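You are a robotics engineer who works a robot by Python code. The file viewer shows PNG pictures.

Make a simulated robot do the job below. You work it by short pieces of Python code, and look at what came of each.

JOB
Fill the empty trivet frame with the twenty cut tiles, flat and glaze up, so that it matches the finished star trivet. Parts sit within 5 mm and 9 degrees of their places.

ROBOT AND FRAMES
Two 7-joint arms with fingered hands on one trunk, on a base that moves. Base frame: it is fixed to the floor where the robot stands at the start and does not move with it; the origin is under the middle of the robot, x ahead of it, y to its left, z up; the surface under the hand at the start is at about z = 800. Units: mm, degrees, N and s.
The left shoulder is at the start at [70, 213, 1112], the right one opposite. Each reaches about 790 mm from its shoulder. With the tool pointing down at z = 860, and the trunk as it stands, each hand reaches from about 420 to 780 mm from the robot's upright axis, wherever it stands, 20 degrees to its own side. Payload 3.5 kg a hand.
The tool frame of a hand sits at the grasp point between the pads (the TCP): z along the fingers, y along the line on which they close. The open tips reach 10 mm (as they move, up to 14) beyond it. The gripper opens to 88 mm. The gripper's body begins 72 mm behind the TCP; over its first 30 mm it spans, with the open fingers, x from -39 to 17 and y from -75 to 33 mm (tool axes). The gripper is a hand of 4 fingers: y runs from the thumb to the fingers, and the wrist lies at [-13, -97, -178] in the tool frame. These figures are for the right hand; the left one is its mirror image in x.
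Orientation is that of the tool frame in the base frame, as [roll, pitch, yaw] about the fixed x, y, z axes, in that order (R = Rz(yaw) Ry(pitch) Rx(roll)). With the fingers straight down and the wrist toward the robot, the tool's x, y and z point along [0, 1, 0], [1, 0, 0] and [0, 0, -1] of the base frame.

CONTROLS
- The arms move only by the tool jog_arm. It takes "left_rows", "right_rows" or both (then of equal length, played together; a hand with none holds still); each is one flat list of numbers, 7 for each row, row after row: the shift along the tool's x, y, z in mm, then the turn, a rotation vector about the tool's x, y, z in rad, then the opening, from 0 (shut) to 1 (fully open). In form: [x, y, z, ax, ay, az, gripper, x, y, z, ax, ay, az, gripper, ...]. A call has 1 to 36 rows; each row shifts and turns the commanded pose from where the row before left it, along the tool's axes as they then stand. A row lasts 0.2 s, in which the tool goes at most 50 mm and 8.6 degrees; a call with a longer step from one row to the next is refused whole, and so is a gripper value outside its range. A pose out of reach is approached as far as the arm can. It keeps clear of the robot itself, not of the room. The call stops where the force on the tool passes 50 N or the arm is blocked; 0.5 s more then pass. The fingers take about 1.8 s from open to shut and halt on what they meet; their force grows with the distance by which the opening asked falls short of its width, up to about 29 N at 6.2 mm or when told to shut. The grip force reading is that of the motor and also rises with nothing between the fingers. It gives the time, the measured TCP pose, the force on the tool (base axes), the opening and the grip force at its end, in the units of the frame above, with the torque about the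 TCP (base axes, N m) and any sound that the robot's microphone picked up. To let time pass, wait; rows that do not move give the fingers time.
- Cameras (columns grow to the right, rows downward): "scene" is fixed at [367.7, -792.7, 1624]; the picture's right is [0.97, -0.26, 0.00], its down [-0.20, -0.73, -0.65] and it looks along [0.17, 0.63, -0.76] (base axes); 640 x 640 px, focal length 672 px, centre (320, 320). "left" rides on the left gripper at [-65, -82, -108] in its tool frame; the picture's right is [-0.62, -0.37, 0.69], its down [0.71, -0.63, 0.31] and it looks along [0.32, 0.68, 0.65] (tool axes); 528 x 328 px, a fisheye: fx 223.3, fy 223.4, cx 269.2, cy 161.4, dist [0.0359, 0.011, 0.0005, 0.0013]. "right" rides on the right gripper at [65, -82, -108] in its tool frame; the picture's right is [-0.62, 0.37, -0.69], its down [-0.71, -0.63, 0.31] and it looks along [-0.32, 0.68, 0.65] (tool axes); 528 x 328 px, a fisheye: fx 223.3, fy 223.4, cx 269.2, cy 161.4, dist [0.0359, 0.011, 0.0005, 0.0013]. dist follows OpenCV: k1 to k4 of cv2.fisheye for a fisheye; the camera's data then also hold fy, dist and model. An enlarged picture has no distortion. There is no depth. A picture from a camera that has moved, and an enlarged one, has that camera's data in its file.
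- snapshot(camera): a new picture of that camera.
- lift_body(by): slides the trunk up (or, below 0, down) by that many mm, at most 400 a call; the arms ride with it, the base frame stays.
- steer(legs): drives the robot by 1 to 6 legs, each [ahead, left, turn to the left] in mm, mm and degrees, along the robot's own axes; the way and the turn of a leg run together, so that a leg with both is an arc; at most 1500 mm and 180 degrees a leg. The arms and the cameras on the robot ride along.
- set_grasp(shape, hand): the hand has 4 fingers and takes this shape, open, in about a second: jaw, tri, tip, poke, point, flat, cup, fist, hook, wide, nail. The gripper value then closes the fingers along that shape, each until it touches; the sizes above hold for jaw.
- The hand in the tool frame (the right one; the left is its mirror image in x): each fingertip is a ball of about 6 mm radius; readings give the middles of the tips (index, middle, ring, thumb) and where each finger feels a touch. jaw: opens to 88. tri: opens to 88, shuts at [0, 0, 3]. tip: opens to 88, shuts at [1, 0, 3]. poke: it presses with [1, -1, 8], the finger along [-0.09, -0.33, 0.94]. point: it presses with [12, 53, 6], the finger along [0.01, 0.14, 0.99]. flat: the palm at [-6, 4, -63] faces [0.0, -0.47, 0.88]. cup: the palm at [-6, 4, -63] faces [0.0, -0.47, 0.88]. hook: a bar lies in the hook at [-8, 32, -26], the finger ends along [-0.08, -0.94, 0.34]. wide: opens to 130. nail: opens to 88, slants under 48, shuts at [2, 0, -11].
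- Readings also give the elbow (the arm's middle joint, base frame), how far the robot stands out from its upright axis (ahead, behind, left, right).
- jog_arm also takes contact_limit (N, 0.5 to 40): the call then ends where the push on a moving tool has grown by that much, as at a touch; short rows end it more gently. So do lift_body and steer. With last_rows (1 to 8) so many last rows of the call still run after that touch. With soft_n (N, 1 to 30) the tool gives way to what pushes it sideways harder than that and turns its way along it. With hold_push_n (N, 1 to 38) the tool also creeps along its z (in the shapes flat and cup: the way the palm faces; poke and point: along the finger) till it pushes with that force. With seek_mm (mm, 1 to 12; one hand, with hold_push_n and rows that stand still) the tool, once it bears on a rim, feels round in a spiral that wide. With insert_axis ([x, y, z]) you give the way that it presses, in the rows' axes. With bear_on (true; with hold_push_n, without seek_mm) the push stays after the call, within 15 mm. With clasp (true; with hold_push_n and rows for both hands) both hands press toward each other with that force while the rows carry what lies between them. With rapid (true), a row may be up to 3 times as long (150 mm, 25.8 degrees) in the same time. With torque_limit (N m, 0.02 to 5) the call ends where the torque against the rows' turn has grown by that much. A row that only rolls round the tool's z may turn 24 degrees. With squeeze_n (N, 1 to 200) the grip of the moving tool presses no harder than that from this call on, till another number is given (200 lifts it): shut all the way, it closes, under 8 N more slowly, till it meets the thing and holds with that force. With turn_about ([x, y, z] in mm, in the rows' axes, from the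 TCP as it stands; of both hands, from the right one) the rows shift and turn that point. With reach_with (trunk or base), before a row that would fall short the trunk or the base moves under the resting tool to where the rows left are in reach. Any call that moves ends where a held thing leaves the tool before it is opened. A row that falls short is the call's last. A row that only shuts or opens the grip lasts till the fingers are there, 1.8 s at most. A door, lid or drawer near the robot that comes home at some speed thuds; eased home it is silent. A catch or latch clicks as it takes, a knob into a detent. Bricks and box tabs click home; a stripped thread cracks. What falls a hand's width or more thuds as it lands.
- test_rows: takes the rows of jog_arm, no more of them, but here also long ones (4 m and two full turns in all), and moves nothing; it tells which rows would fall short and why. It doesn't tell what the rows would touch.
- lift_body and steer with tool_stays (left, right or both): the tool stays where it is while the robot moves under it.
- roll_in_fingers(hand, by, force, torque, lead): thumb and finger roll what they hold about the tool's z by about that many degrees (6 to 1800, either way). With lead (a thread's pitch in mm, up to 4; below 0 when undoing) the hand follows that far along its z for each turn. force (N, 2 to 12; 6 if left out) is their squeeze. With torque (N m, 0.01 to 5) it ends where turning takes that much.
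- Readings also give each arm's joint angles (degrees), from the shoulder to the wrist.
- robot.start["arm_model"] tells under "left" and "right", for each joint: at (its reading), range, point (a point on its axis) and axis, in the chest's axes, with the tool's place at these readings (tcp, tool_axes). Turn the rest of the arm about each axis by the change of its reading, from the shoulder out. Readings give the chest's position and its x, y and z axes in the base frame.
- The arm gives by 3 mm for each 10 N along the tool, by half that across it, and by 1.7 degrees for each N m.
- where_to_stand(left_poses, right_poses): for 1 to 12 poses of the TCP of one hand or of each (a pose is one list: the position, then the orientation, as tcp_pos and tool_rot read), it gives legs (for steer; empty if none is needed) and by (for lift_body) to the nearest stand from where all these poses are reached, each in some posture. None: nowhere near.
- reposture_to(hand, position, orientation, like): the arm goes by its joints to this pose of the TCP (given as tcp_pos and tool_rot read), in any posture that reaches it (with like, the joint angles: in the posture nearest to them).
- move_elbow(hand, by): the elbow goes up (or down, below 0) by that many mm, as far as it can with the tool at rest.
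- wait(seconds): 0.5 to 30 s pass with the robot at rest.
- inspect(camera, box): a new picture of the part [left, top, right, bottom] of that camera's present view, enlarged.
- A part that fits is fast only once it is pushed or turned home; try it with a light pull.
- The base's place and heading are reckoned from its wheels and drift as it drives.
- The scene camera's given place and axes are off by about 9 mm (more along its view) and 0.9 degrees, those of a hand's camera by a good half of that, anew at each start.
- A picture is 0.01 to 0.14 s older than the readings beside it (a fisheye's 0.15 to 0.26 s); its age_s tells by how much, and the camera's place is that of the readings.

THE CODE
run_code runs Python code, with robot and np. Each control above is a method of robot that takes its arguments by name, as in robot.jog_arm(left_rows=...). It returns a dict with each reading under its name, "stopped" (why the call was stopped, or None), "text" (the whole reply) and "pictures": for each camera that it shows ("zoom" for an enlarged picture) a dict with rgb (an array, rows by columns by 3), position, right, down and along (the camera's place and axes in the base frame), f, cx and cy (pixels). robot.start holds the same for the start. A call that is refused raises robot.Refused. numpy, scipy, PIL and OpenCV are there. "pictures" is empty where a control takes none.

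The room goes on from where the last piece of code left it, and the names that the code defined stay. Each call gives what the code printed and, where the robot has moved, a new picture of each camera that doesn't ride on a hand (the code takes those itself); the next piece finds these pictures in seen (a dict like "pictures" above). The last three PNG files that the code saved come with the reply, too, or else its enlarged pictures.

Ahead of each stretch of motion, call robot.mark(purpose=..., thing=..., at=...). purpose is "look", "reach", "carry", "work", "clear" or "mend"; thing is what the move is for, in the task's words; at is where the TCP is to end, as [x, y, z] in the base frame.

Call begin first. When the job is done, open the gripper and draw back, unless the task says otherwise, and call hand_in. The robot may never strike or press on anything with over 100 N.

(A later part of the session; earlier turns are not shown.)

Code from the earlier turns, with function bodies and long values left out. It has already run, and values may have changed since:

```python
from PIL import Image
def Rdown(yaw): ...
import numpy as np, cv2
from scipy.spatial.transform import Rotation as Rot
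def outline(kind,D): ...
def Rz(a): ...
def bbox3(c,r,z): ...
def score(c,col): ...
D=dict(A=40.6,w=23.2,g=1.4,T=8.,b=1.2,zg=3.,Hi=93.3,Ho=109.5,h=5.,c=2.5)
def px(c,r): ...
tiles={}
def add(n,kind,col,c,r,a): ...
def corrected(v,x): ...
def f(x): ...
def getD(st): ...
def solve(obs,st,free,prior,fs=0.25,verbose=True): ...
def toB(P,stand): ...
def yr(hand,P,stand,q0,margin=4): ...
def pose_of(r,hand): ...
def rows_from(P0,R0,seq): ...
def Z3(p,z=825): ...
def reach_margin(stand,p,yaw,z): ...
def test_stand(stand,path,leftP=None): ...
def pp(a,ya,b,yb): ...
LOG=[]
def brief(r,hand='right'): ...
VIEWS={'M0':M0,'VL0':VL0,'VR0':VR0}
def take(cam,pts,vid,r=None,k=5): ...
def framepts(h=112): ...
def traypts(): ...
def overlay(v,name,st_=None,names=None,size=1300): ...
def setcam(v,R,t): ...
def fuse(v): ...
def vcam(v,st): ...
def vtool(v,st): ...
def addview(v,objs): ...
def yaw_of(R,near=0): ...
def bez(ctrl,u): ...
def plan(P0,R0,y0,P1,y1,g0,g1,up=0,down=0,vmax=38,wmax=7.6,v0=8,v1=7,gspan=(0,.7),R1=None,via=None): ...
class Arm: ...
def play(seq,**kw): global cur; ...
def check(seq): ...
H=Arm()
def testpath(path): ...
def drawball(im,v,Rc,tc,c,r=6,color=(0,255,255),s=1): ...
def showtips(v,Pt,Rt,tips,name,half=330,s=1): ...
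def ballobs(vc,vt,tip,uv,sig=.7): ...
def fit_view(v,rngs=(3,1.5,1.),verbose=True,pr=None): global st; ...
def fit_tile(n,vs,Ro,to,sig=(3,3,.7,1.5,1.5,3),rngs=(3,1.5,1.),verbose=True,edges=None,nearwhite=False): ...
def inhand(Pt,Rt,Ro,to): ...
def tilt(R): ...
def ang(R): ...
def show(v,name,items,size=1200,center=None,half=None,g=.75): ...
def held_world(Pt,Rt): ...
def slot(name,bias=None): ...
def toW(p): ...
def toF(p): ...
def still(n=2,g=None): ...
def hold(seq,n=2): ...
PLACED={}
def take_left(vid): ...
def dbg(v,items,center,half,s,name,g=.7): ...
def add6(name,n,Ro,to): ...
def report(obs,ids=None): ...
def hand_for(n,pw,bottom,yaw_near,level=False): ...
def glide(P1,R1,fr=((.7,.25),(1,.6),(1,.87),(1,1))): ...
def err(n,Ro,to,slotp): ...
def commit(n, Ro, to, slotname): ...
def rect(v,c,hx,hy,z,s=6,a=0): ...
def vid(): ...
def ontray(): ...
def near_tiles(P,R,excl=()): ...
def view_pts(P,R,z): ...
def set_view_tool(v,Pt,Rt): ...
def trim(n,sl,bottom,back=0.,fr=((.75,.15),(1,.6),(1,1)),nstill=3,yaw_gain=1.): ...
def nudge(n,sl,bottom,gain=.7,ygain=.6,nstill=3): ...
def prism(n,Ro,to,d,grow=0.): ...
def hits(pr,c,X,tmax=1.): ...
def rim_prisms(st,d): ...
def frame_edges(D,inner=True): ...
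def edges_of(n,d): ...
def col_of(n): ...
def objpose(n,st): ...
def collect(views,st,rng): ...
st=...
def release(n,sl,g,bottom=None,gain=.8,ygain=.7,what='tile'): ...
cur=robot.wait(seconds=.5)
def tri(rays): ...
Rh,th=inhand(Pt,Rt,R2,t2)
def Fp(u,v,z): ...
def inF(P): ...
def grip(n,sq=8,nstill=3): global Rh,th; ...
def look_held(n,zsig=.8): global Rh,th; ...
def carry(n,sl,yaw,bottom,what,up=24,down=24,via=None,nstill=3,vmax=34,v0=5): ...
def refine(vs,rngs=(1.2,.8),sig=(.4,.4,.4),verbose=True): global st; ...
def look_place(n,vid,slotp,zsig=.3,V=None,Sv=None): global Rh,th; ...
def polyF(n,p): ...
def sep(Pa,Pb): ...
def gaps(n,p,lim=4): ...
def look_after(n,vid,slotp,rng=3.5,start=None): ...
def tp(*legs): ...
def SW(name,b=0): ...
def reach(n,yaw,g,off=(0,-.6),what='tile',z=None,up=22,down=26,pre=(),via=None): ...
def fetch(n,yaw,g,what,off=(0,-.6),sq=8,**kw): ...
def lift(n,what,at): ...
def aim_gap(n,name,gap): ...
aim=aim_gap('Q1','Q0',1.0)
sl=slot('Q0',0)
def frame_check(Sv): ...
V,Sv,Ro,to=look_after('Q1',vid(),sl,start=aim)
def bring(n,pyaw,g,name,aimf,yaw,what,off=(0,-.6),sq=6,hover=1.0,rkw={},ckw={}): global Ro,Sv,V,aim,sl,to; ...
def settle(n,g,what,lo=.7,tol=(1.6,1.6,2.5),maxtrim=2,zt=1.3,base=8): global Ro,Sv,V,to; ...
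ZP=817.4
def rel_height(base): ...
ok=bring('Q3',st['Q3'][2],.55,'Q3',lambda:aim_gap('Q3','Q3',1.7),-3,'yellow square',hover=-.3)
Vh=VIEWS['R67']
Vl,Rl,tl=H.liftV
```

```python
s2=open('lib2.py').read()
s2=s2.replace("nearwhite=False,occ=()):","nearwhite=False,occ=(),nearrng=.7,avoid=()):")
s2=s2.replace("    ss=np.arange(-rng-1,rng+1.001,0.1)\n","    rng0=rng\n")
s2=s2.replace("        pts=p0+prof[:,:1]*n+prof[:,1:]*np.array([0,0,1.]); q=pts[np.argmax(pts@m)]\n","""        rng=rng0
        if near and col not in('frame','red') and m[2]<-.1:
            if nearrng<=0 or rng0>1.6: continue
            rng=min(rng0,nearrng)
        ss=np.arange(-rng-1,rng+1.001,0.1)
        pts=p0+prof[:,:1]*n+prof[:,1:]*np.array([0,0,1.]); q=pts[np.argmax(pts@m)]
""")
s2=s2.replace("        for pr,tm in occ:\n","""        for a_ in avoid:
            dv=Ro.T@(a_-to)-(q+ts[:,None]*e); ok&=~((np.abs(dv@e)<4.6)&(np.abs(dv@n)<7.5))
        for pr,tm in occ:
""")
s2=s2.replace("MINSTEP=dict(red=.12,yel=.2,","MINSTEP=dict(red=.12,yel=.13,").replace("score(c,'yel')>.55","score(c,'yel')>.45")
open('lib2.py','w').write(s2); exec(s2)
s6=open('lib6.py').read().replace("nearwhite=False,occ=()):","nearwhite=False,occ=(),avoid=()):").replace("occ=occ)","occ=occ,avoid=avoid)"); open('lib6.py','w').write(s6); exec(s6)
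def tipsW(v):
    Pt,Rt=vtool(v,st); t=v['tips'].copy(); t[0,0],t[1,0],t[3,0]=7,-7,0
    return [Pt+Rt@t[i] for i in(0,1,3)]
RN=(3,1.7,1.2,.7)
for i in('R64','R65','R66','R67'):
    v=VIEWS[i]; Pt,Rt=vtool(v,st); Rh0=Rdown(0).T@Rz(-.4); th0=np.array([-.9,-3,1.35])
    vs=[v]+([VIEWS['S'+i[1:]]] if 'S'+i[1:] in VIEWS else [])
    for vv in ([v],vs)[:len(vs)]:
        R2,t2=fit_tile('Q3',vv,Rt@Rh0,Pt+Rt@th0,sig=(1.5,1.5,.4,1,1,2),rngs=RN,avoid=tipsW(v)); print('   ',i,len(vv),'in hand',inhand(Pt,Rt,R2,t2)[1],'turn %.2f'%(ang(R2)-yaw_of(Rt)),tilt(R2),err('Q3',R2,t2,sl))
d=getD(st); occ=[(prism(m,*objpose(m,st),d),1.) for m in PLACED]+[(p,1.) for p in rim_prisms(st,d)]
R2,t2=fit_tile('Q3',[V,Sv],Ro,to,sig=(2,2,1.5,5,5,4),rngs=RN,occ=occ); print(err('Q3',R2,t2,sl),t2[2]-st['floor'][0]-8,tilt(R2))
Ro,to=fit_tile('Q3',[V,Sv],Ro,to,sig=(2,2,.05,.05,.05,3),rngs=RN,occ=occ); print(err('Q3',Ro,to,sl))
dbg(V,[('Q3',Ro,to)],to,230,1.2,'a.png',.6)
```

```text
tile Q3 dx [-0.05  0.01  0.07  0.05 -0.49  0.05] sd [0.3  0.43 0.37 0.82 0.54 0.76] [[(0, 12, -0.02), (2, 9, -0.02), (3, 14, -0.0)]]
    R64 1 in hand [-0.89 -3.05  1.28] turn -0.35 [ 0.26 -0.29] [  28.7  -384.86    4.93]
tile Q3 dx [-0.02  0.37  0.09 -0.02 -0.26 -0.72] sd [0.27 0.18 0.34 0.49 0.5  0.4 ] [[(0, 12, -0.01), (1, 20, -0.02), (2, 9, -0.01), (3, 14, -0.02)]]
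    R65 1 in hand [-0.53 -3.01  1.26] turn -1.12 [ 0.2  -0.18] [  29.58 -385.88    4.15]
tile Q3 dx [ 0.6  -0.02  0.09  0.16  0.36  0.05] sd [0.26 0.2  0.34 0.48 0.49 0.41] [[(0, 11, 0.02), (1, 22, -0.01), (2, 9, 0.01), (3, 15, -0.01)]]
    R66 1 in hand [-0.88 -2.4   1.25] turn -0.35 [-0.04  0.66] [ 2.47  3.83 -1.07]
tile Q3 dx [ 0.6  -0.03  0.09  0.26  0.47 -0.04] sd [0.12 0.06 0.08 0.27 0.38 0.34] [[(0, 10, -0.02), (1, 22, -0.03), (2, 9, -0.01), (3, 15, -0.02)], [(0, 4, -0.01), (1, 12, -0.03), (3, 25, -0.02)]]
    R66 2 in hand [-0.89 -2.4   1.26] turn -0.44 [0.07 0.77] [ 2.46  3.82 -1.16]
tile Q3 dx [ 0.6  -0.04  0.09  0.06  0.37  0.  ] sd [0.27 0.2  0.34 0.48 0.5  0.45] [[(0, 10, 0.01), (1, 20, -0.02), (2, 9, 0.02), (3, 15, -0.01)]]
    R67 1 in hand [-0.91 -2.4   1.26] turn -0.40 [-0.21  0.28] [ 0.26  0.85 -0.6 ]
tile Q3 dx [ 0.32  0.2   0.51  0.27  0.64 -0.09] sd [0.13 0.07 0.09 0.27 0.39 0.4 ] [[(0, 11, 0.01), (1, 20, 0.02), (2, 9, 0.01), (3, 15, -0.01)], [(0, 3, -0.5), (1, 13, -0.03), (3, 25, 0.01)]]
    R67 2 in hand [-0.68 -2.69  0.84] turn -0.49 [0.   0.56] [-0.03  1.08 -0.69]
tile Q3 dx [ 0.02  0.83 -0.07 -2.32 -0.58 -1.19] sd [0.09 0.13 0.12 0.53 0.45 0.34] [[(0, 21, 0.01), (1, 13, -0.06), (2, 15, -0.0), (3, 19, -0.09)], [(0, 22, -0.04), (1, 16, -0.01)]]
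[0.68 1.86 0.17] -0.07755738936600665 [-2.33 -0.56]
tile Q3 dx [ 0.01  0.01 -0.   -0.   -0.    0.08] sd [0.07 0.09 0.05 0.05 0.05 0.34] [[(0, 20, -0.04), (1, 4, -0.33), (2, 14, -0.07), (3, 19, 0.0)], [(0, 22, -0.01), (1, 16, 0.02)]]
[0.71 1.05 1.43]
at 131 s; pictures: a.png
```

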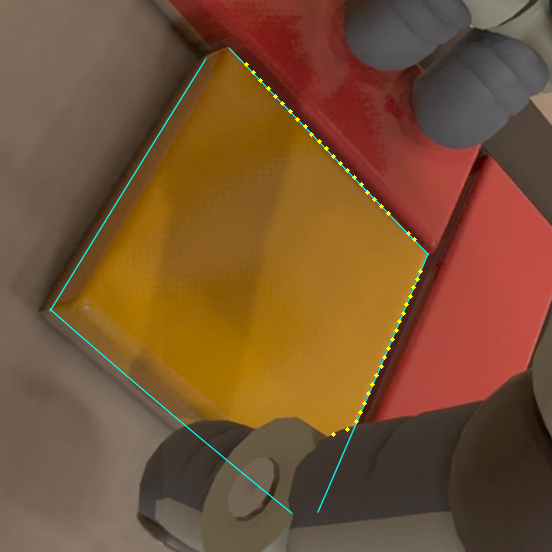

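```python
commit('Q3',Ro,to,'Q3')
def grip(n,sq=8,nstill=4):
    global Rh,th
    G,R,yaw=H.goal; G=np.r_[G[:2],ZP]
    r=play([(G,R,H.g)]+[(G,R,0.)]*(nstill),squeeze_n=sq); print('tips',r['right_fingertips'],'touch',r.get('right_touch'),'Fmean',r.get('right_mean force'))
    if r['right_gripper_force']<sq*.7: r=play(still(2)); print('tips',r['right_fingertips'],'touch',r.get('right_touch'))
    V=take('right',view_pts(H.P,H.R,816),'R'+vid()); addview(V,near_tiles(H.P,H.R,[n]))
    Pt,Rt=fit_view(V,rngs=(2.5,1.2,.8),verbose=False)
    npt=sum(len(d) for _,_,m in V.get('obs',[]) for _,d,_ in m)
    print('vis-bel',Pt-H.P,'points',npt)
    Ro,to=fit_tile(n,[V],*objpose(n,st),sig=(2.5,2.5,.15 if npt>80 else .7,.5,.5,4),rngs=(5,)+RN,avoid=tipsW(V)); print('moved',to[:2]-st[n][:2],'%.2f'%(ang(Ro)-st[n][2]),'tilt',tilt(Ro))
    Rh,th=inhand(Pt,Rt,Ro,to); print('IN HAND',th,'turn %.2f'%((ang(Ro)-yaw_of(Rt))%360))
    return V,Ro,to
def look_held(n,zsig=.4):
    global Rh,th
    V=take('right',view_pts(H.P,H.R,820),'R'+vid()); addview(V,near_tiles(H.P,H.R,[n]))
    Pt,Rt=vtool(V,st); V['held']=[(n,Rt@Rh,Pt+Rt@th)]
    Pt,Rt=fit_view(V,rngs=(2.5,1.2,.8),verbose=False); print('vis-bel',Pt-H.P)
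    Ro,to=fit_tile(n,[V],Rt@Rh,Pt+Rt@th,sig=(1.5,1.5,zsig,1.5,1.5,3),rngs=RN,avoid=tipsW(V)); Rh,th=inhand(Pt,Rt,Ro,to)
    print('IN HAND',th,'turn %.2f'%((ang(Ro)-yaw_of(Rt))%360),'tilt',tilt(Ro),'clear %.1f'%(to[2]-st['top'][0]))
    return V,Ro,to
def look_place(n,vid,slotp,zsig=.3,V=None,Sv=None):
    global Rh,th
    if V is None:
        V=take('right',np.vstack([framepts(),bbox3(H.P,40,H.P[2])]),'R'+vid); addview(V,['frame','model']+list(PLACED))
    if Sv is None: Sv=take('scene',np.vstack([framepts(),framepts(90)+[0,0,18]]),'S'+vid)
    Sv['objs']=['frame']+list(PLACED)
    th_=np.r_[th[:2],H.thz]
    for it in range(2):
        Pt,Rt=vtool(V,st)
        Ro,to=fit_tile(n,[V],Rt@Rh,Pt+Rt@th_,sig=(1.5,1.5,zsig,1,1,3),rngs=RN,verbose=it==1,avoid=tipsW(V))
        V['held']=Sv['held']=[(n,Ro,to)]; Rh2,th2=inhand(Pt,Rt,Ro,to)
        if it==0: fit_view(V,rngs=(3.,1.5),verbose=False)
        else: refine([V,Sv])
    Pt,Rt=vtool(V,st); Rh,th=Rh2,th2; Ro,to=Rt@Rh,Pt+Rt@th
    print('hand',Pt,'vis-bel',Pt-H.P,Rot.from_matrix(Rt@H.R.T).as_rotvec(degrees=True),'v',st['v_'+V['id']])
    print(' HAND CAM: err',err(n,Ro,to,slotp),'bottom %.2f'%(to[2]-8-st['floor'][0]),'tilt',tilt(Ro),'in hand',th,'turn %.2f'%((ang(Ro)-yaw_of(Rt))%360))
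    R2,t2=fit_tile(n,[Sv],Ro,to,sig=(1,1,.05,.1,.1,1.5),rngs=(1.5,.8),avoid=tipsW(V))
    print(' SCENE: err',err(n,R2,t2,slotp),' gaps',gaps(n,toF(np.r_[to[:2],ang(Ro)])))
    H.P,H.R=Pt,Rt; H.y=yaw_of(Rt,H.y)
    return V,Sv,Ro,to
def look_after(n,vid,slotp,rng=3.5,start=None):
    V=take('right',np.vstack([framepts(),bbox3(H.P,40,H.P[2])]),'R'+vid); addview(V,['frame','model']+[m for m in PLACED if m!=n])
    pw=toW(slotp if start is None else start); Ro,to=Rz(pw[2]),np.r_[pw[:2],st['floor'][0]+8]; V['held']=[(n,Ro,to)]
    Pt,Rt=fit_view(V,rngs=(2.5,1.2,.8),verbose=False); print('hand vis-bel',Pt-H.P)
    Sv=take('scene',np.vstack([framepts(),framepts(90)+[0,0,14]]),'S'+vid); Sv['objs']=['frame']+[m for m in PLACED if m!=n]; Sv['held']=V['held']
    d=getD(st); occ=[(prism(m,*objpose(m,st),d),1.) for m in PLACED if m!=n]+[(p,1.) for p in rim_prisms(st,d)]
    R2,t2=fit_tile(n,[V,Sv],Ro,to,sig=(2,2,1.5,4,4,4),rngs=(rng,2,1.7,1),occ=occ)
    print(' FREE fit: err',err(n,R2,t2,slotp),'bottom %.2f'%(t2[2]-8-st['floor'][0]),'tilt',tilt(R2))
    R3,t3=fit_tile(n,[V,Sv],Ro,to,sig=(2,2,.05,.05,.05,4),rngs=(rng,2,1.7,1.,.7),occ=occ)
    print(' FLAT fit: err',err(n,R3,t3,slotp),'gaps',gaps(n,toF(np.r_[t3[:2],ang(R3)])))
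    H.P,H.R=Pt,Rt; H.y=yaw_of(Rt,H.y); H.free=(R2,t2)
    return V,Sv,R3,t3
ok=bring('Q4',st['Q4'][2]-90,.55,'Q2',lambda:aim_gap('Q4','Q2',1.7)+[0,0,-1],-3,'yellow square',hover=.3); print(ok,rel_height(8))
if ok: settle('Q4',.57,'yellow square')
```

```text
t 135.5 rows 23 P [ 557.97 -467.92  819.2 ] yaw -88.7 meas-bel [ 0.03  1.02 -1.1 ] [ 0.2   0.   -0.25] F [-0.2, -0.4, 0.9] gap 48.3 gf 0.0
touch [None, [-11.2, 29.4, 10.4], None, None]
R69 128 mad 0.04 out 0.00
view R69 [-0.22 -0.9   0.37  0.08  0.03  0.05] sd [0.09 0.15 0.15 0.11 0.12 0.09] {'D3': 12, 'D4': 18, 'T3': 12, 'Q4': 42, 'T4': 44}
vis-bel [-0.25  0.29 -0.42] [ 0.25  0.14 -0.2 ]
tile in tool [ 0.25 -0.3   1.98] z 818.7824192495541
t 137.4 rows 5 P [ 557.97 -467.92  817.4 ] yaw -88.7 meas-bel [ 0.33  0.52 -0.4 ] [-0.09 -0.3   0.25] F [-1.0, 0.8, 2.8] gap 33.6 gf 5.9
tips [[7.3, 21.7, 4.2], [-6.4, 23.1, 3.5], [-20.7, -6.4, -51.0], [-0.1, -24.7, 2.9]] touch [[7.2, 19.3, 5.4], [-9.3, 19.9, 6.5], None, [0.1, -20.2, 2.7]] Fmean [-0.29, -0.41, 2.76]
vis-bel [0.27 0.98 0.96] points 93
tile Q4 dx [-0.07  1.23  0.02 -0.24 -0.03  0.74] sd [0.27 0.24 0.15 0.39 0.49 0.97] [[(1, 9, -0.05), (2, 15, -0.01), (3, 7, -0.09)]]
moved [-0.07  1.23] 0.74 tilt [-0.24 -0.03]
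IN HAND [-0.33 -0.85  1.54] turn 90.40
t 138.7 rows 6 P [ 557.97 -467.92  826.4 ] yaw -88.7 meas-bel [ 0.13  0.62 -1.7 ] [ 0.01 -0.3   0.25] F [0.2, 0.6, 0.2] gap 33.4 gf 5.7
[[8.0, 23.0, 3.7], [-6.4, 23.1, 3.5], [-20.6, -3.9, -54.6], [-0.1, -24.7, 2.9]] [[7.8, 17.6, 3.9], [-7.0, 18.2, 2.6], None, [-0.1, -20.8, 2.8]]
vis-bel [ 0.36  0.36 -2.71]
tile Q4 dx [ 0.34  0.42  0.04  0.18  0.89 -0.17] sd [0.2  0.3  0.35 0.58 0.57 0.5 ] [[(0, 12, -0.04), (1, 9, 0.0), (2, 15, -0.02), (3, 8, 0.0)]]
IN HAND [ 0.02 -1.26  1.5 ] turn 90.23 tilt [-0.04  0.83] clear 5.4
t 143.4 rows 23 P [503.16  17.09 832.04] yaw -4.1 meas-bel [0.84 0.21 0.96] [-0.21 -0.09 -0.17] F [0.2, -0.1, -1.3] gap 33.4 gf 5.6
touch [[7.8, 17.5, 3.7], [-6.6, 19.2, 3.5], None, [-0.8, -19.5, 2.9]] q [112.1, 4.6, 21.4, 118.7, 45.2, 34.8, 41.2] elbow [421.2, -36.0, 1284.8]
tile Q4 dx [ 0.13  0.27 -0.01 -0.02  0.4   0.07] sd [0.23 0.19 0.28 0.49 0.51 0.45] [[(0, 15, 0.01), (1, 9, 0.03), (2, 15, -0.07), (3, 10, 0.02)]]
R72 695 mad 0.04 out 0.01
S72 460 mad 0.04 out 0.01
hand [504.6   17.1  833.09] vis-bel [1.44 0.01 1.05] [-0.24 -0.07 -0.17] v [-0.04  0.47 -0.55 -0.04  0.02  0.04]
 HAND CAM: err [ 1.56  0.36 -0.1 ] bottom 10.74 tilt [-1.39  0.34] in hand [ 0.31 -1.15  1.51] turn 90.30
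tile Q4 dx [ 0.07 -0.55 -0.   -0.    0.    0.03] sd [0.24 0.12 0.05 0.1  0.1  0.54] [[(0, 7, 0.02), (2, 25, -0.0), (3, 4, -0.02)]]
 SCENE: err [ 1.66 -0.18 -0.07]  gaps {'S3': 1.7, 'S2': 3.0}
True 9.396253899929427
nudge [-1.33 -0.25 -1.05] 0.08
t 144.1 rows 3 P [503.27  16.85 832.05] yaw -4.2 meas-bel [ 0.83  2.05 -1.55] [-0.18 -0.08 -0.18] F [1.4, 0.1, 0.2] gap 33.4 gf 5.7
tile Q4 dx [ 0.04 -0.02  0.04  0.08  0.17  0.14] sd [0.23 0.18 0.28 0.47 0.52 0.44] [[(0, 18, 0.0), (1, 9, -0.0), (2, 15, -0.05), (3, 10, 0.01)]]
R73 686 mad 0.04 out 0.00
S73 466 mad 0.04 out 0.01
hand [503.59  17.2  831.09] vis-bel [ 0.33  0.35 -0.95] [-0.24 -0.04 -0.15] v [-0.25 -0.34  0.51 -0.06  0.03  0.01]
 HAND CAM: err [ 0.58  0.4  -0.02] bottom 8.79 tilt [-1.33  0.53] in hand [ 0.29 -1.12  1.46] turn 90.44
tile Q4 dx [-0.05 -0.86 -0.   -0.   -0.    0.11] sd [0.24 0.12 0.05 0.1  0.1  0.54] [[(0, 7, 0.01), (2, 25, -0.01), (3, 4, -0.0)]]
 SCENE: err [ 0.57 -0.46  0.09]  gaps {'S3': 1.8, 'S2': 2.1}
t 145.7 rows 2 P [503.59  17.2  831.09] yaw -4.4 meas-bel [ 0.41  1.7  -0.39] [ 0.06  0.07 -0.03] F [0.1, 0.4, 0.3] gap 52.2 gf 0.1
touch None []
hand vis-bel [-0.16 -0.01 -0.24]
tile Q4 dx [-0.7  -0.01 -0.07 -0.84  0.63  0.43] sd [0.13 0.19 0.12 0.64 0.55 0.44] [[(0, 2, -0.02), (2, 19, 0.0), (3, 25, 0.0)], [(0, 11, -0.0), (3, 20, -0.01)]]
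 FREE fit: err [-0.03  1.08 -0.59] bottom -0.07 tilt [-0.84  0.63]
tile Q4 dx [-0.83 -0.16 -0.01 -0.    0.    0.81] sd [0.08 0.1  0.05 0.05 0.05 0.38] [[(0, 7, -0.26), (2, 18, -0.02), (3, 25, 0.09)], [(0, 10, 0.02), (3, 20, -0.09)]]
 FLAT fit: err [-0.15  0.93 -0.21] gaps {'S3': 1.8, 'S2': 1.5}
 shift on release [-0.82 -0.2   0.81] yaw of hand -4
at 146 s; pictures: scene, a.png, b.png
```

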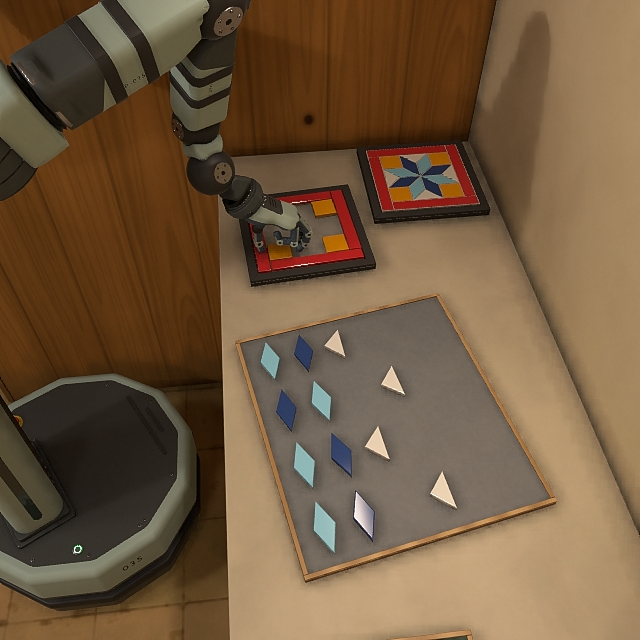

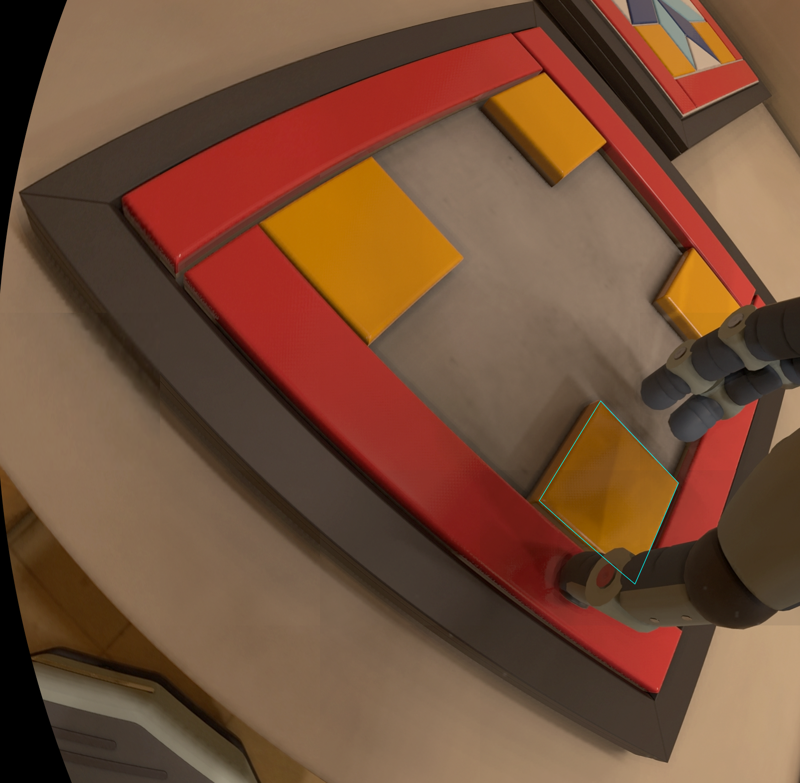

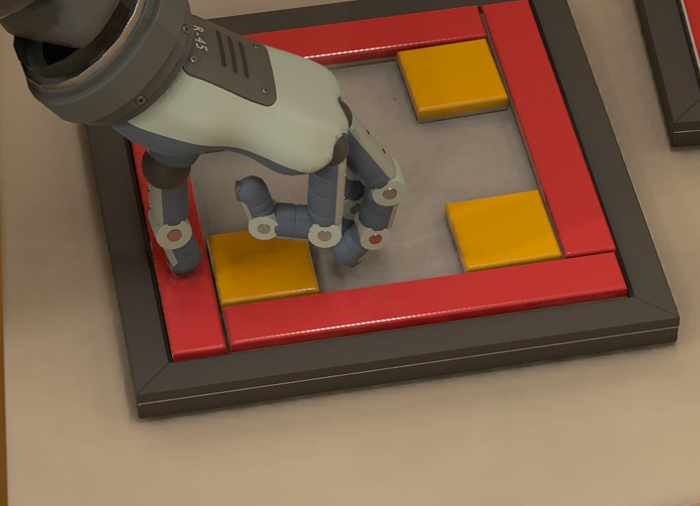

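```python
commit('Q4',Ro,to,'Q2')
import inspect as _i
print(PLACED)
for k,v in st.items():
    print(k, np.round(v,2) if not isinstance(v,dict) else v)
```

```text
{'S1': 'S0', 'S3': 'S3', 'S2': 'S2', 'S4': 'S1', 'Q1': 'Q0', 'Q2': 'Q1', 'Q3': 'Q3', 'Q4': 'Q2'}
L1 [ 439.72 -203.21   89.71]
D2 [ 444.48 -293.13   88.69]
L3 [ 449.2  -382.85   94.63]
L4 [ 453.96 -472.74   95.14]
D1 [ 491.66 -200.52   88.51]
L2 [ 496.41 -290.29   94.44]
D3 [ 501.14 -380.2    97.42]
D4 [ 505.9  -470.04   91.99]
T1 [ 543.59 -197.8   177.5 ]
Q2 [505.5  112.1   -2.57]
T3 [ 553.09 -377.5   179.42]
Q4 [501.67  17.41  86.88]
Q1 [602.63 108.29  -1.08]
T2 [ 605.31 -284.59 -177.28]
Q3 [599.03  12.52  -1.47]
T4 [ 614.79 -464.37  179.6 ]
S1 [632.85  69.95  87.49]
S2 [472.26  54.48 -93.02]
S3 [559.62 -17.22  -2.85]
S4 [545.59 142.89 177.21]
frame [552.42  62.23  -2.9 ]
top [816.8]
floor [812.84]
dims [ 39.98  22.     1.2    1.08   2.66  90.89 106.92   4.87   1.96   0.19   1.34   0.77  -9.13]
cal_scene [-3.61  4.95 -7.68 -0.92 -0.28 -0.6 ]
cal_left [  0.58  -2.02 -10.68   0.01  -0.06  -0.36]
cal_right [-4.11  2.26  3.4   0.2  -0.42 -0.02]
v_VL0 [-0.17 -0.18  0.52 -0.04 -0.01  0.01]
v_VR0 [ 0.14  0.24 -0.5   0.01 -0.   -0.01]
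v_VL1 [ 0.08  0.14 -0.45  0.03  0.01  0.  ]
v_VR1 [-0.42  0.43  0.29 -0.03 -0.02 -0.01]
odo [-0.34  0.63  0.28]
v_R2 [ 0.42 -0.63 -1.35 -0.    0.02  0.05]
v_R3 [ 0.28  0.08  0.25 -0.    0.02  0.02]
v_R4 [-0.67  0.25  0.84 -0.04  0.04  0.01]
S1b [ 657.63 -236.78   97.07]
v_R5 [-0.65 -0.14 -0.53 -0.    0.06 -0.  ]
v_R6 [-0.34 -0.11 -0.66 -0.    0.03 -0.01]
v_R7 [ 0.82  0.41 -4.14  0.02 -0.   -0.04]
v_R8 [ 0.13 -0.59 -0.05 -0.03  0.04  0.06]
v_L8 [-0.8  -0.17 -0.8   0.03 -0.11  0.02]
h8 [632.19  70.94 833.33   0.27  -0.47  88.36]
v_R9 [ 0.11  0.44  0.77  0.02 -0.01 -0.01]
v_R10 [-0.16 -0.16 -0.03 -0.01 -0.05 -0.01]
v_R11 [-0.08 -0.1  -0.07 -0.03 -0.02 -0.01]
S1_tray [ 659.78 -236.66   92.5 ]
v_R13 [ 0.99  0.06  0.06 -0.02  0.01 -0.01]
v_R14 [-0.4  -0.7  -0.14 -0.03 -0.07 -0.11]
v_R15 [ 0.57 -0.42 -0.29  0.01  0.04  0.05]
v_R16 [ 0.16 -0.51 -0.52  0.02  0.05  0.02]
v_R17 [ 0.14  0.06 -0.45 -0.03  0.02  0.01]
v_R18 [ 0.38 -0.05  0.6   0.02  0.03  0.02]
v_R19 [-0.76  0.12 -0.36  0.02  0.03  0.02]
v_R20 [ 0.29 -1.76  0.54  0.13  0.   -0.01]
v_R21 [ 0.34 -1.88  0.55  0.12 -0.   -0.03]
v_R22 [ 0.35 -0.58  0.64  0.02 -0.01 -0.01]
model [804.55 150.83  -7.51]
v_R24 [-0.21  0.22 -0.01 -0.02  0.01 -0.  ]
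S3_tray [ 704.71 -234.32   92.53]
v_R25 [ 0.19 -0.55  0.14 -0.03  0.04  0.01]
v_R26 [ 0.03  0.72 -0.31 -0.03  0.05 -0.01]
v_R27 [-1.28 -2.42  1.49 -0.17 -0.01 -0.08]
v_R28 [-0.28  0.67 -0.09 -0.04  0.01  0.07]
v_R30 [-0.71 -0.55  1.65  0.02  0.03  0.04]
v_R31 [-0.18 -0.16  0.65  0.04  0.08  0.02]
v_R32 [ 0.5  -0.13  0.3   0.01  0.09 -0.01]
v_R33 [0.64 1.14 0.65 0.03 0.03 0.01]
v_R34 [ 0.95  0.41  0.77 -0.02 -0.01 -0.03]
v_R35 [ 0.87  0.12  0.72 -0.04 -0.01 -0.02]
v_R36 [ 1.06  0.5  -0.09 -0.02 -0.04 -0.1 ]
S2_tray [ 669.32 -416.41   93.89]
v_R37 [-0.01 -0.13  0.14  0.02  0.02  0.02]
v_R38 [-0.44 -0.18 -0.27 -0.01 -0.01  0.01]
v_R39 [-0.44 -0.45 -0.17 -0.   -0.01  0.03]
v_R40 [ 0.39 -0.14 -0.34  0.04  0.05 -0.25]
v_R43 [ 0.35 -0.11 -0.37 -0.03 -0.    0.01]
v_R44 [ 0.84 -0.16  0.47 -0.02  0.05  0.  ]
v_R45 [-0.34  0.24  0.34 -0.01 -0.02  0.01]
v_R46 [ 0.19  0.29  0.31 -0.01 -0.03 -0.03]
S4_tray [ 714.26 -414.     94.51]
v_R47 [ 0.07 -0.3   0.26 -0.01  0.   -0.04]
v_R48 [ 1.07 -0.66  0.33 -0.02 -0.02 -0.04]
v_R49 [ 0.73  0.66 -0.01 -0.06  0.11 -0.04]
v_R50 [ 0.33 -0.43  0.62 -0.05  0.13 -0.17]
v_L51 [-1.92 -2.44 -3.23  0.2  -0.28  0.12]
v_R53 [ 0.39  0.94 -0.65  0.01  0.08 -0.13]
v_R54 [ 0.05 -0.48  0.39 -0.05  0.02  0.04]
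v_R55 [ 0.4   0.5   0.15 -0.02  0.1   0.01]
v_R56 [ 0.96  0.04  0.13 -0.1  -0.13  0.08]
Q1_tray [ 600.51 -194.74    8.21]
v_R57 [ 1.13  0.31  0.3  -0.04  0.17 -0.  ]
v_R58 [ 0.15  0.48 -0.   -0.05  0.14 -0.03]
v_R59 [ 0.09  0.32 -1.11 -0.06  0.07  0.  ]
v_R60 [-0.05 -0.14  0.18 -0.12  0.01  0.04]
v_R61 [ 0.47  0.77 -0.28 -0.1  -0.07  0.17]
v_R62 [ 0.79  0.62 -0.89 -0.08  0.06  0.14]
Q2_tray [ 548.49 -287.6     1.51]
v_R63 [-0.34 -0.64  0.44  0.05  0.08  0.07]
v_R64 [-0.15  0.27  0.13  0.01  0.01 -0.03]
v_R65 [ 0.69 -0.39 -1.34  0.04  0.01 -0.  ]
v_R66 [ 0.29 -0.55  0.55 -0.06 -0.01  0.01]
v_R67 [-0.26  0.31 -0.24 -0.02 -0.01 -0.04]
v_R68 [ 0.1  -0.16  0.44 -0.01 -0.01 -0.02]
Q3_tray [ 610.08 -374.48    2.17]
v_R69 [-0.22 -0.9   0.37  0.08  0.03  0.05]
v_R70 [-0.59 -0.02  0.13  0.04  0.01  0.06]
v_R71 [-0.31 -0.39 -1.67  0.01 -0.03  0.03]
v_R72 [-0.04  0.47 -0.55 -0.04  0.02  0.04]
v_R73 [-0.25 -0.34  0.51 -0.06  0.03  0.01]
v_R74 [-0.36 -0.36  0.08 -0.07 -0.04  0.01]
Q4_tray [ 557.96 -467.32    1.25]
at 146 s; pictures: none, as the robot has not moved
```

```python
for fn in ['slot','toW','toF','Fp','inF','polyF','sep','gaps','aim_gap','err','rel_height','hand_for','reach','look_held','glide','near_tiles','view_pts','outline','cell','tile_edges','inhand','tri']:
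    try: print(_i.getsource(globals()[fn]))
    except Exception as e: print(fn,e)
Sv=take('scene',np.vstack([framepts(),framepts(90)+[0,0,14]]),'S'+vid()); show(Sv,'a.png',[],size=900)
Image.fromarray(Sv['base']['rgb']).save('b.png')
print(H.P,H.y,H.g)
for k in ['T0','T1','T2','T3']+['R%d'%i for i in range(8)]+['Q0','Q1','Q2','Q3']: print(k,slot(k,0),SW(k))
```

```text
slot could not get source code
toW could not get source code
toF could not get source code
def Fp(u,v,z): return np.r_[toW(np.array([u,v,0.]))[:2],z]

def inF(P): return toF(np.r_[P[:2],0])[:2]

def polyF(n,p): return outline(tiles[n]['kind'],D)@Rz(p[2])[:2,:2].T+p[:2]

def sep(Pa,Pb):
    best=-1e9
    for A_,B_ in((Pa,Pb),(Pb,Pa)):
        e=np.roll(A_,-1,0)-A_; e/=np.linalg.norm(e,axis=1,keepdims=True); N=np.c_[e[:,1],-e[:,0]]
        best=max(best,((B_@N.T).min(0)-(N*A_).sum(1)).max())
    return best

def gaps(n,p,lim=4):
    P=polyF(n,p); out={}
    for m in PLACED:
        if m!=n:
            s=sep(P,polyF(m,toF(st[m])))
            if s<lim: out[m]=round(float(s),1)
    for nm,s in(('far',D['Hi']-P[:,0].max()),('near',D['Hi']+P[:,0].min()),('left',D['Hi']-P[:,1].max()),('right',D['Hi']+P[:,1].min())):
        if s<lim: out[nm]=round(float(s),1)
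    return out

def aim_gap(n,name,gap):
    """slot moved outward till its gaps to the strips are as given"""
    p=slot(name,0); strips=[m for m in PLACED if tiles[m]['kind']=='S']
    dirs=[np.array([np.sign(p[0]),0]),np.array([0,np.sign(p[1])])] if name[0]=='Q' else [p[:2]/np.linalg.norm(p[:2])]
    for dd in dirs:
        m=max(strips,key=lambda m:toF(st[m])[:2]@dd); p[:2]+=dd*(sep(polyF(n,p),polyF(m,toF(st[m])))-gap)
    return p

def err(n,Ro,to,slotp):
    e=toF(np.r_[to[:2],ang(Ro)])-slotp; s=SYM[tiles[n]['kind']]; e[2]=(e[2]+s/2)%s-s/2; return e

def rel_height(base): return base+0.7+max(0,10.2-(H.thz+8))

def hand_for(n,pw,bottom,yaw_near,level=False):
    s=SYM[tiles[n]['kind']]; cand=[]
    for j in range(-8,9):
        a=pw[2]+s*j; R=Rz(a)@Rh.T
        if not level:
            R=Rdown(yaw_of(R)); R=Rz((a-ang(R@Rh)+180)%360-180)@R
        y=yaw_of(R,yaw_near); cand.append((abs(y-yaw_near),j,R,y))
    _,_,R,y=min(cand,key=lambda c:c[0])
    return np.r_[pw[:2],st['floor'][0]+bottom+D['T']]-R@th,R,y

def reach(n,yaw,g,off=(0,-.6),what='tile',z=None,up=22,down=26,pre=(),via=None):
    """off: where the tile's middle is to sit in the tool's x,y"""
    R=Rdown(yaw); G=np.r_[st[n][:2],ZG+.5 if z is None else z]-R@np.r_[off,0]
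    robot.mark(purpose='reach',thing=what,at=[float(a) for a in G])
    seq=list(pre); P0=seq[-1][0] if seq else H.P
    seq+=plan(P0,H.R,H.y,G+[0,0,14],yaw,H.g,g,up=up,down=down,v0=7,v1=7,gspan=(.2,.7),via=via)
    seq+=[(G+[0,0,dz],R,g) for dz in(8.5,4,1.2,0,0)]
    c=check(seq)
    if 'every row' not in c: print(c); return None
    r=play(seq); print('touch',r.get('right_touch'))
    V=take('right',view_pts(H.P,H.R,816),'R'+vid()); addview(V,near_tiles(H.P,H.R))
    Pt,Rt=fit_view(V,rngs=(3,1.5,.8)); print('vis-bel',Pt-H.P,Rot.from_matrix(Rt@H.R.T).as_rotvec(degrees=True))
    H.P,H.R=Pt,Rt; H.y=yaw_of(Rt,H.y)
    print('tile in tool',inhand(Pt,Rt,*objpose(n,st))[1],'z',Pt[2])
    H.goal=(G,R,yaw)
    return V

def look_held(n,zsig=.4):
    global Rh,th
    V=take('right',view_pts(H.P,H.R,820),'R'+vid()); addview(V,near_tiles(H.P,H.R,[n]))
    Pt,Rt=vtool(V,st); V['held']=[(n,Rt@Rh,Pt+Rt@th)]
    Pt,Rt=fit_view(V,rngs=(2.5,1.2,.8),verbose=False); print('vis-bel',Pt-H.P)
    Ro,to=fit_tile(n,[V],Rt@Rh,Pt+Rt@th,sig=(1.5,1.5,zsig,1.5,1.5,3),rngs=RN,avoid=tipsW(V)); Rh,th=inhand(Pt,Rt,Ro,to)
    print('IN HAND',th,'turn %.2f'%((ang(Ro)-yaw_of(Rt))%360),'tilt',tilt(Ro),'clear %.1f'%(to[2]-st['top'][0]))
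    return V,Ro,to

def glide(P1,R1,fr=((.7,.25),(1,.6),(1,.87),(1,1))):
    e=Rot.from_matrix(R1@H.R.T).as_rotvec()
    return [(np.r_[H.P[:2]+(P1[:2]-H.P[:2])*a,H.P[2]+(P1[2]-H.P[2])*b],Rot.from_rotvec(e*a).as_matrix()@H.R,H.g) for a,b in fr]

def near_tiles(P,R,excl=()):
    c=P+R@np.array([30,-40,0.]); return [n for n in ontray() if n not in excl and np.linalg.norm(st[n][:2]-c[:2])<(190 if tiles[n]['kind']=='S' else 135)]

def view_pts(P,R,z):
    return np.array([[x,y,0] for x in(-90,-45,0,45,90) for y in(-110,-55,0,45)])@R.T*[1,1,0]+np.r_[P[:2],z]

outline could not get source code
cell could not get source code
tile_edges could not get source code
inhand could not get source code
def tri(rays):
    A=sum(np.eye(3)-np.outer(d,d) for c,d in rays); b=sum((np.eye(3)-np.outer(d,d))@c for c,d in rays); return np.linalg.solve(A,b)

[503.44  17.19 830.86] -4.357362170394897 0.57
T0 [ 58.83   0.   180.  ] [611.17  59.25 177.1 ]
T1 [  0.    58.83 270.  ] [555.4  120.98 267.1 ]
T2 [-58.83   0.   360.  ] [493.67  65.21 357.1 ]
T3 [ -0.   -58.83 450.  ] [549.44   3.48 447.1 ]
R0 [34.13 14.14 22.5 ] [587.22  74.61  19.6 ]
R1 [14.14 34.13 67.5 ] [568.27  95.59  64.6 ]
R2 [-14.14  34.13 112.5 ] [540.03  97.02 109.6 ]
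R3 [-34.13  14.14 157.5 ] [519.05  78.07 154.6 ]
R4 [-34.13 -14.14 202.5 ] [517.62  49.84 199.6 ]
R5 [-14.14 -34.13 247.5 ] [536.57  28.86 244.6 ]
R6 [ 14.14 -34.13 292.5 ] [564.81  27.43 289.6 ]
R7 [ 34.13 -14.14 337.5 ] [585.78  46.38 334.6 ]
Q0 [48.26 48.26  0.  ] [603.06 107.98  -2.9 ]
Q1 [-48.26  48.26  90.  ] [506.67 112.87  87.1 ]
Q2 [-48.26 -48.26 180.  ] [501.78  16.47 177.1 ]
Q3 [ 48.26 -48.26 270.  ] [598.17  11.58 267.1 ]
at 146 s; pictures: a.png, b.png
```

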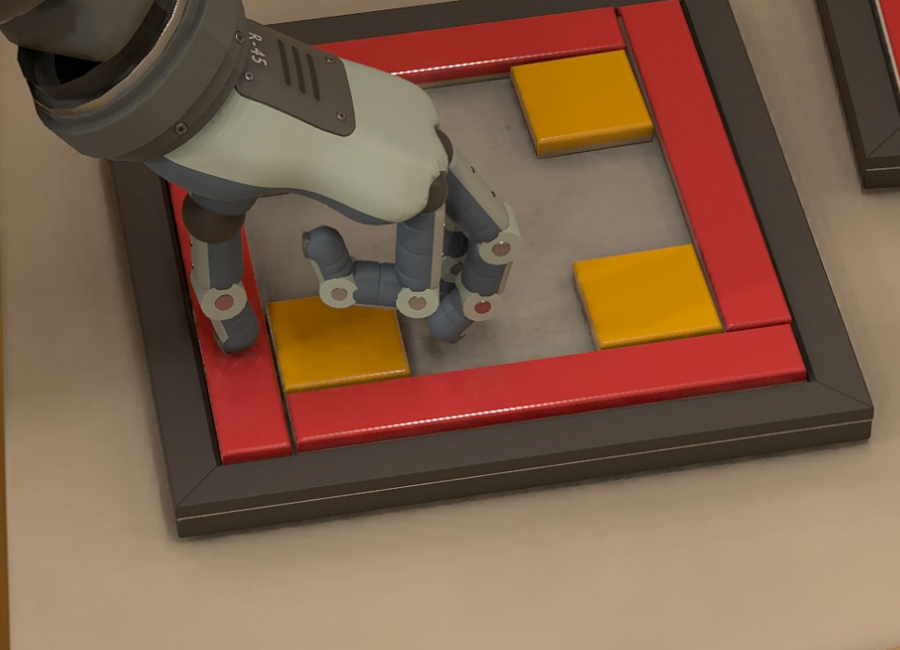

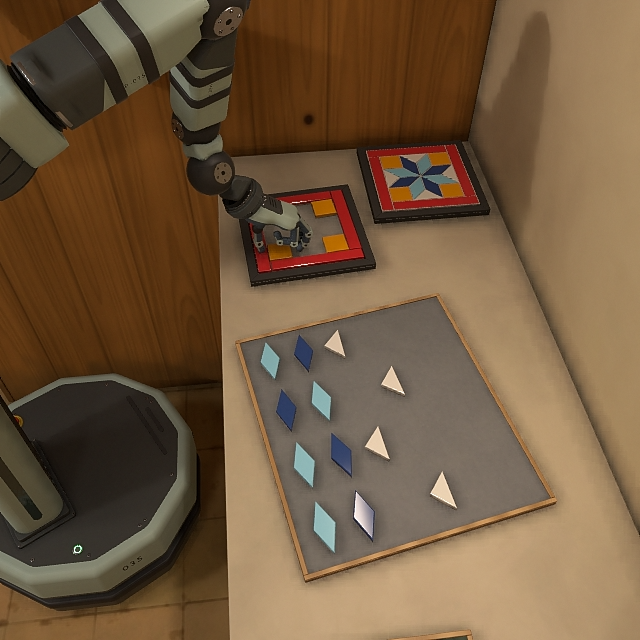

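```python
print(D)
for k in 'TQS': print(k,outline(k,D))
print({n:(t['kind'],t['col']) for n,t in tiles.items()})
print(outline(tiles['L1']['kind'],D))
for n in PLACED:
    pF=toF(st[n]); print(n,PLACED[n],pF,gaps(n,pF))
for k in ['T0','T1','T2','T3']:
    p=aim_gap('T1',k,1.5); print(k,p,gaps('T1',p))
for i in range(8):
    print(i,gaps('L1',slot('R%d'%i,0)))
print(LOG[-1]); print(cur['right_fingertips'])
show(V,'a.png',list(PLACED)+['frame'],size=1100)
```

```text
{'A': np.float64(39.98006794832879), 'w': np.float64(22.002947564366462), 'g': np.float64(1.201816461323399), 'T': 8.0, 'b': np.float64(1.084963720412681), 'zg': np.float64(2.6623934322560086), 'Hi': np.float64(90.89150691018827), 'Ho': np.float64(106.91643626048061), 'h': np.float64(4.869189395070932), 'c': np.float64(1.3357130162049842), 'bx': np.float64(1.9588279363407133), 'gi': np.float64(0.18900830147203646), 'ib': np.float64(0.7651516519859549), 'zb': np.float64(-9.125864608273675)}
T [[ 18.     0.  ]
 [ -8.82  26.82]
 [ -8.82 -26.82]]
Q [[ 19.39 -19.39]
 [ 19.39  19.39]
 [-19.39  19.39]
 [-19.39 -19.39]]
S [[ 78.65 -10.4 ]
 [ 78.65  10.4 ]
 [-78.65  10.4 ]
 [-78.65 -10.4 ]]
{'L1': ('R', 'lb'), 'D2': ('R', 'db'), 'L3': ('R', 'lb'), 'L4': ('R', 'lb'), 'D1': ('R', 'db'), 'L2': ('R', 'lb'), 'D3': ('R', 'db'), 'D4': ('R', 'db'), 'T1': ('T', 'wh'), 'Q2': ('Q', 'yel'), 'T3': ('T', 'wh'), 'Q4': ('Q', 'yel'), 'Q1': ('Q', 'yel'), 'T2': ('T', 'wh'), 'Q3': ('Q', 'yel'), 'T4': ('T', 'wh'), 'S1': ('S', 'red'), 'S2': ('S', 'red'), 'S3': ('S', 'red'), 'S4': ('S', 'red'), 'S1b': ('S', 'red'), 'h8': ('S', 'red'), 'S1_tray': ('S', 'red'), 'S3_tray': ('S', 'red'), 'S2_tray': ('S', 'red'), 'S4_tray': ('S', 'red'), 'Q1_tray': ('Q', 'yel'), 'Q2_tray': ('Q', 'yel'), 'Q3_tray': ('Q', 'yel'), 'Q4_tray': ('Q', 'yel')}
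[[ 35.37   0.  ]
 [  0.    14.65]
 [-35.37   0.  ]
 [  0.   -14.65]]
S1 S0 [79.94 11.79 90.39] {'S3': 1.6, 'S4': 1.3, 'Q1': 1.6, 'Q3': 1.1, 'far': 0.0, 'left': 0.4}
S3 S3 [ 11.22 -78.98   0.05] {'S1': 1.6, 'S2': 1.9, 'Q3': 1.4, 'Q4': 1.8, 'far': 1.0, 'right': 1.4}
S2 S2 [-79.67 -11.8  -90.12] {'S3': 1.9, 'S4': 2.8, 'Q2': 0.2, 'Q4': 1.5, 'near': 0.7, 'right': 0.4}
S4 S1 [-10.91  80.22 180.12] {'S1': 1.3, 'S2': 2.8, 'Q1': 1.4, 'Q2': 2.8, 'near': 1.3, 'left': 0.1}
Q1 Q0 [47.82 48.55  1.83] {'S1': 1.6, 'S4': 1.4}
Q2 Q1 [-49.39  47.43   0.33] {'S2': 0.2, 'S4': 2.8}
Q3 Q3 [ 49.07 -47.29   1.43] {'S1': 1.1, 'S3': 1.4}
Q4 Q2 [-48.41 -47.33  89.79] {'S3': 1.8, 'S2': 1.5}
T0 [ 59.11   0.   180.  ] {'S1': 1.5, 'Q1': 3.0, 'Q3': 0.6}
T1 [  0.    59.46 270.  ] {'S4': 1.5, 'Q1': 1.4, 'Q2': 3.3}
T2 [-58.86   0.   360.  ] {'S2': 1.5, 'Q2': 1.1, 'Q4': 1.1}
T3 [ -0.   -58.24 450.  ] {'S3': 1.5, 'Q3': 3.3, 'Q4': 2.3}
0 {'S1': 2.6, 'Q1': 0.9}
1 {'S4': 3.1, 'Q1': 0.2}
2 {'S4': 3.0, 'Q2': 2.2}
3 {'S2': 2.4, 'Q2': 0.3}
4 {'S2': 2.5, 'Q4': 0.2}
5 {'S3': 1.8, 'Q4': 1.3}
6 {'S3': 1.8, 'Q3': 1.5}
7 {'S1': 3.0, 'Q3': -0.2}
(array([503.59,  17.2 , 831.09]), array([[ 0.08,  1.  ,  0.  ],
       [ 1.  , -0.08, -0.  ],
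       [-0.  ,  0.  , -1.  ]]), array([504. ,  18.9, 830.7]), array([[ 0.08,  1.  , -0.  ],
       [ 1.  , -0.08, -0.  ],
       [-0.  ,  0.  , -1.  ]]), [111.6, 4.4, 21.4, 118.6, 45.4, 35.0, 41.5])
[[8.6, 31.8, 3.8], [-7.0, 30.9, 4.3], [-20.7, -6.3, -47.1], [-0.1, -31.8, 3.1]]
at 146 s; pictures: a.png
```

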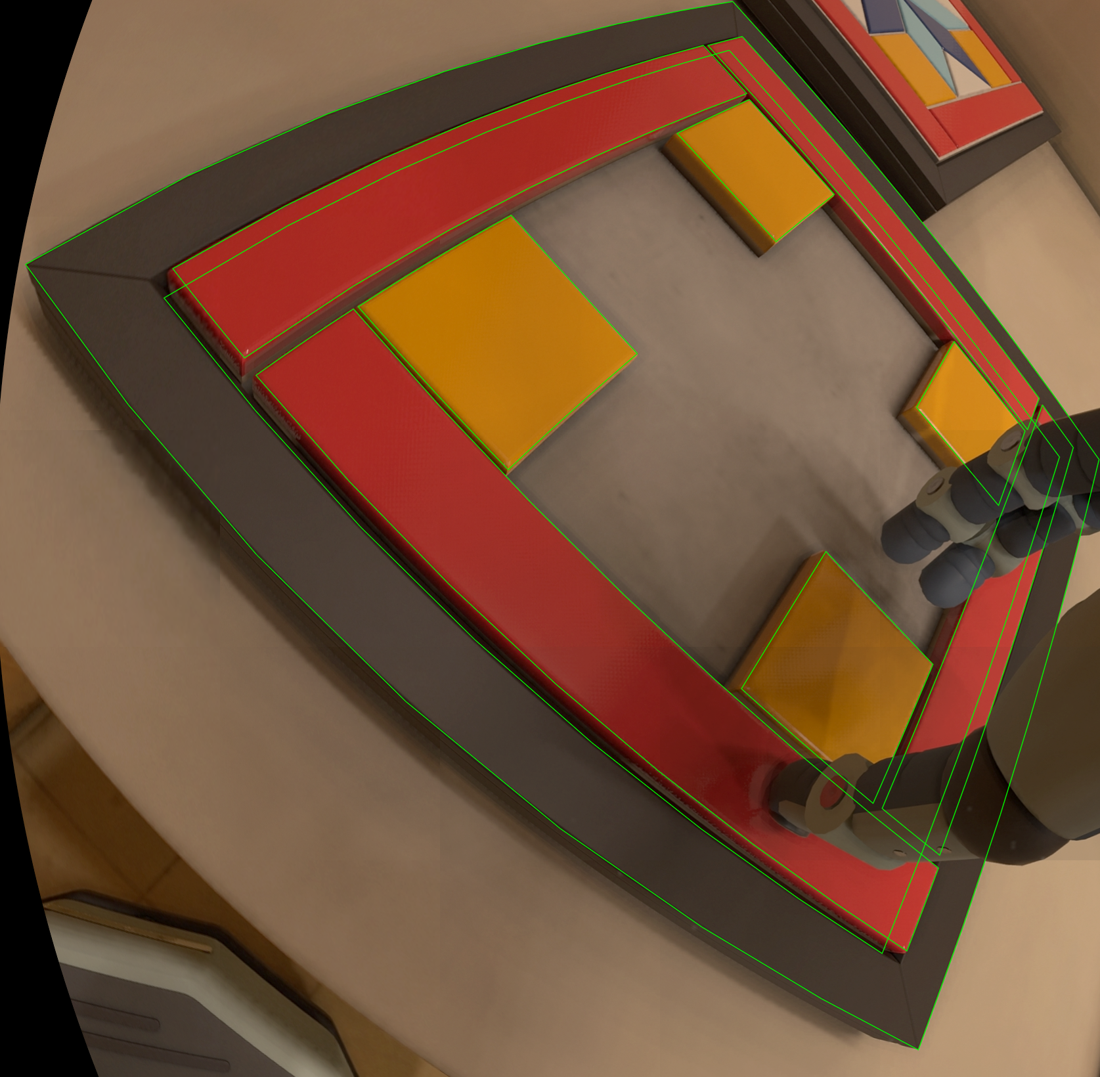

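```python
RB=6.2
def tipoff(g): 
    a=6.5+44*g; return {'i':np.array([7.,a,0]),'m':np.array([-7.,a,0]),'t':np.array([0.,-a,0])}
def vpose(n,pF,faces,yaw,g,z,extra=0.):
    """TCP at which the named tips touch the tile's faces with the given outward normals (frame degrees)"""
    R=Rdown(yaw); poly=polyF(n,pF); o=tipoff(g); A=[];b=[]; fa=st['frame'][2]
    offs={k:(Rz(-fa)@R@v)[:2] for k,v in o.items()}
    for k,a in faces:
        nn=np.array([np.cos(np.radians(a)),np.sin(np.radians(a))]); A.append(nn); b.append((poly@nn).max()+RB+extra-nn@offs[k])
    p=np.linalg.solve(A,b)
    return Fp(p[0],p[1],z),{k:(p+v).round(1) for k,v in offs.items()}
ZS=st['floor'][0]+11.4; gS=.2
PUSH={'Q1':(-50,[('i',180),('t',270)]),'Q4':(-40,[('m',90),('t',0)]),'Q2':(32,[('i',270),('t',0)]),'Q3':(45,[('m',180),('t',90)])}
# which tip meets which face
for n,(y,_) in PUSH.items():
    c=toF(st[n]); s=np.sign(c[:2]); tgt=np.r_[s*50.8,0]
    fs=[180 if s[0]>0 else 0,270 if s[1]>0 else 90]; k='i' if n in('Q1','Q2') else 'm'
    best=None
    for f_ in([(k,fs[0]),('t',fs[1])],[(k,fs[1]),('t',fs[0])]):
        P,tp_=vpose(n,tgt,f_,y,gS,ZS); 
        if best is None or inF(P)@s>best[0]: best=(inF(P)@s,f_,P,tp_)
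    PUSH[n]=(y,best[1],tgt); print(n,best[1],inF(best[2]),best[3])
    print(testpath([(best[2],y)])[:200])
```

```text
Q1 [('i', 270), ('t', 180)] [35.63 31.65] {'i': array([51.2, 25.2]), 'm': array([40.9, 15.7]), 't': array([25.2, 42.9])}
every row is in reach
Q4 [('m', 0), ('t', 90)] [-33.19 -34.44] {'i': array([-16.8, -38.1]), 'm': array([-25.2, -49.3]), 't': array([-45.4, -25.2])}
every row is in reach
Q2 [('i', 0), ('t', 270)] [-33.75  33.97] {'i': array([-25.2,  48.5]), 'm': array([-17.2,  37. ]), 't': array([-46.3,  25.2])}
every row is in reach
Q3 [('m', 90), ('t', 180)] [ 35.47 -31.87] {'i': array([ 40.5, -15.8]), 'm': array([ 50.9, -25.2]), 't': array([ 25.2, -43.2])}
every row is in reach
at 146 s; pictures: scene
```

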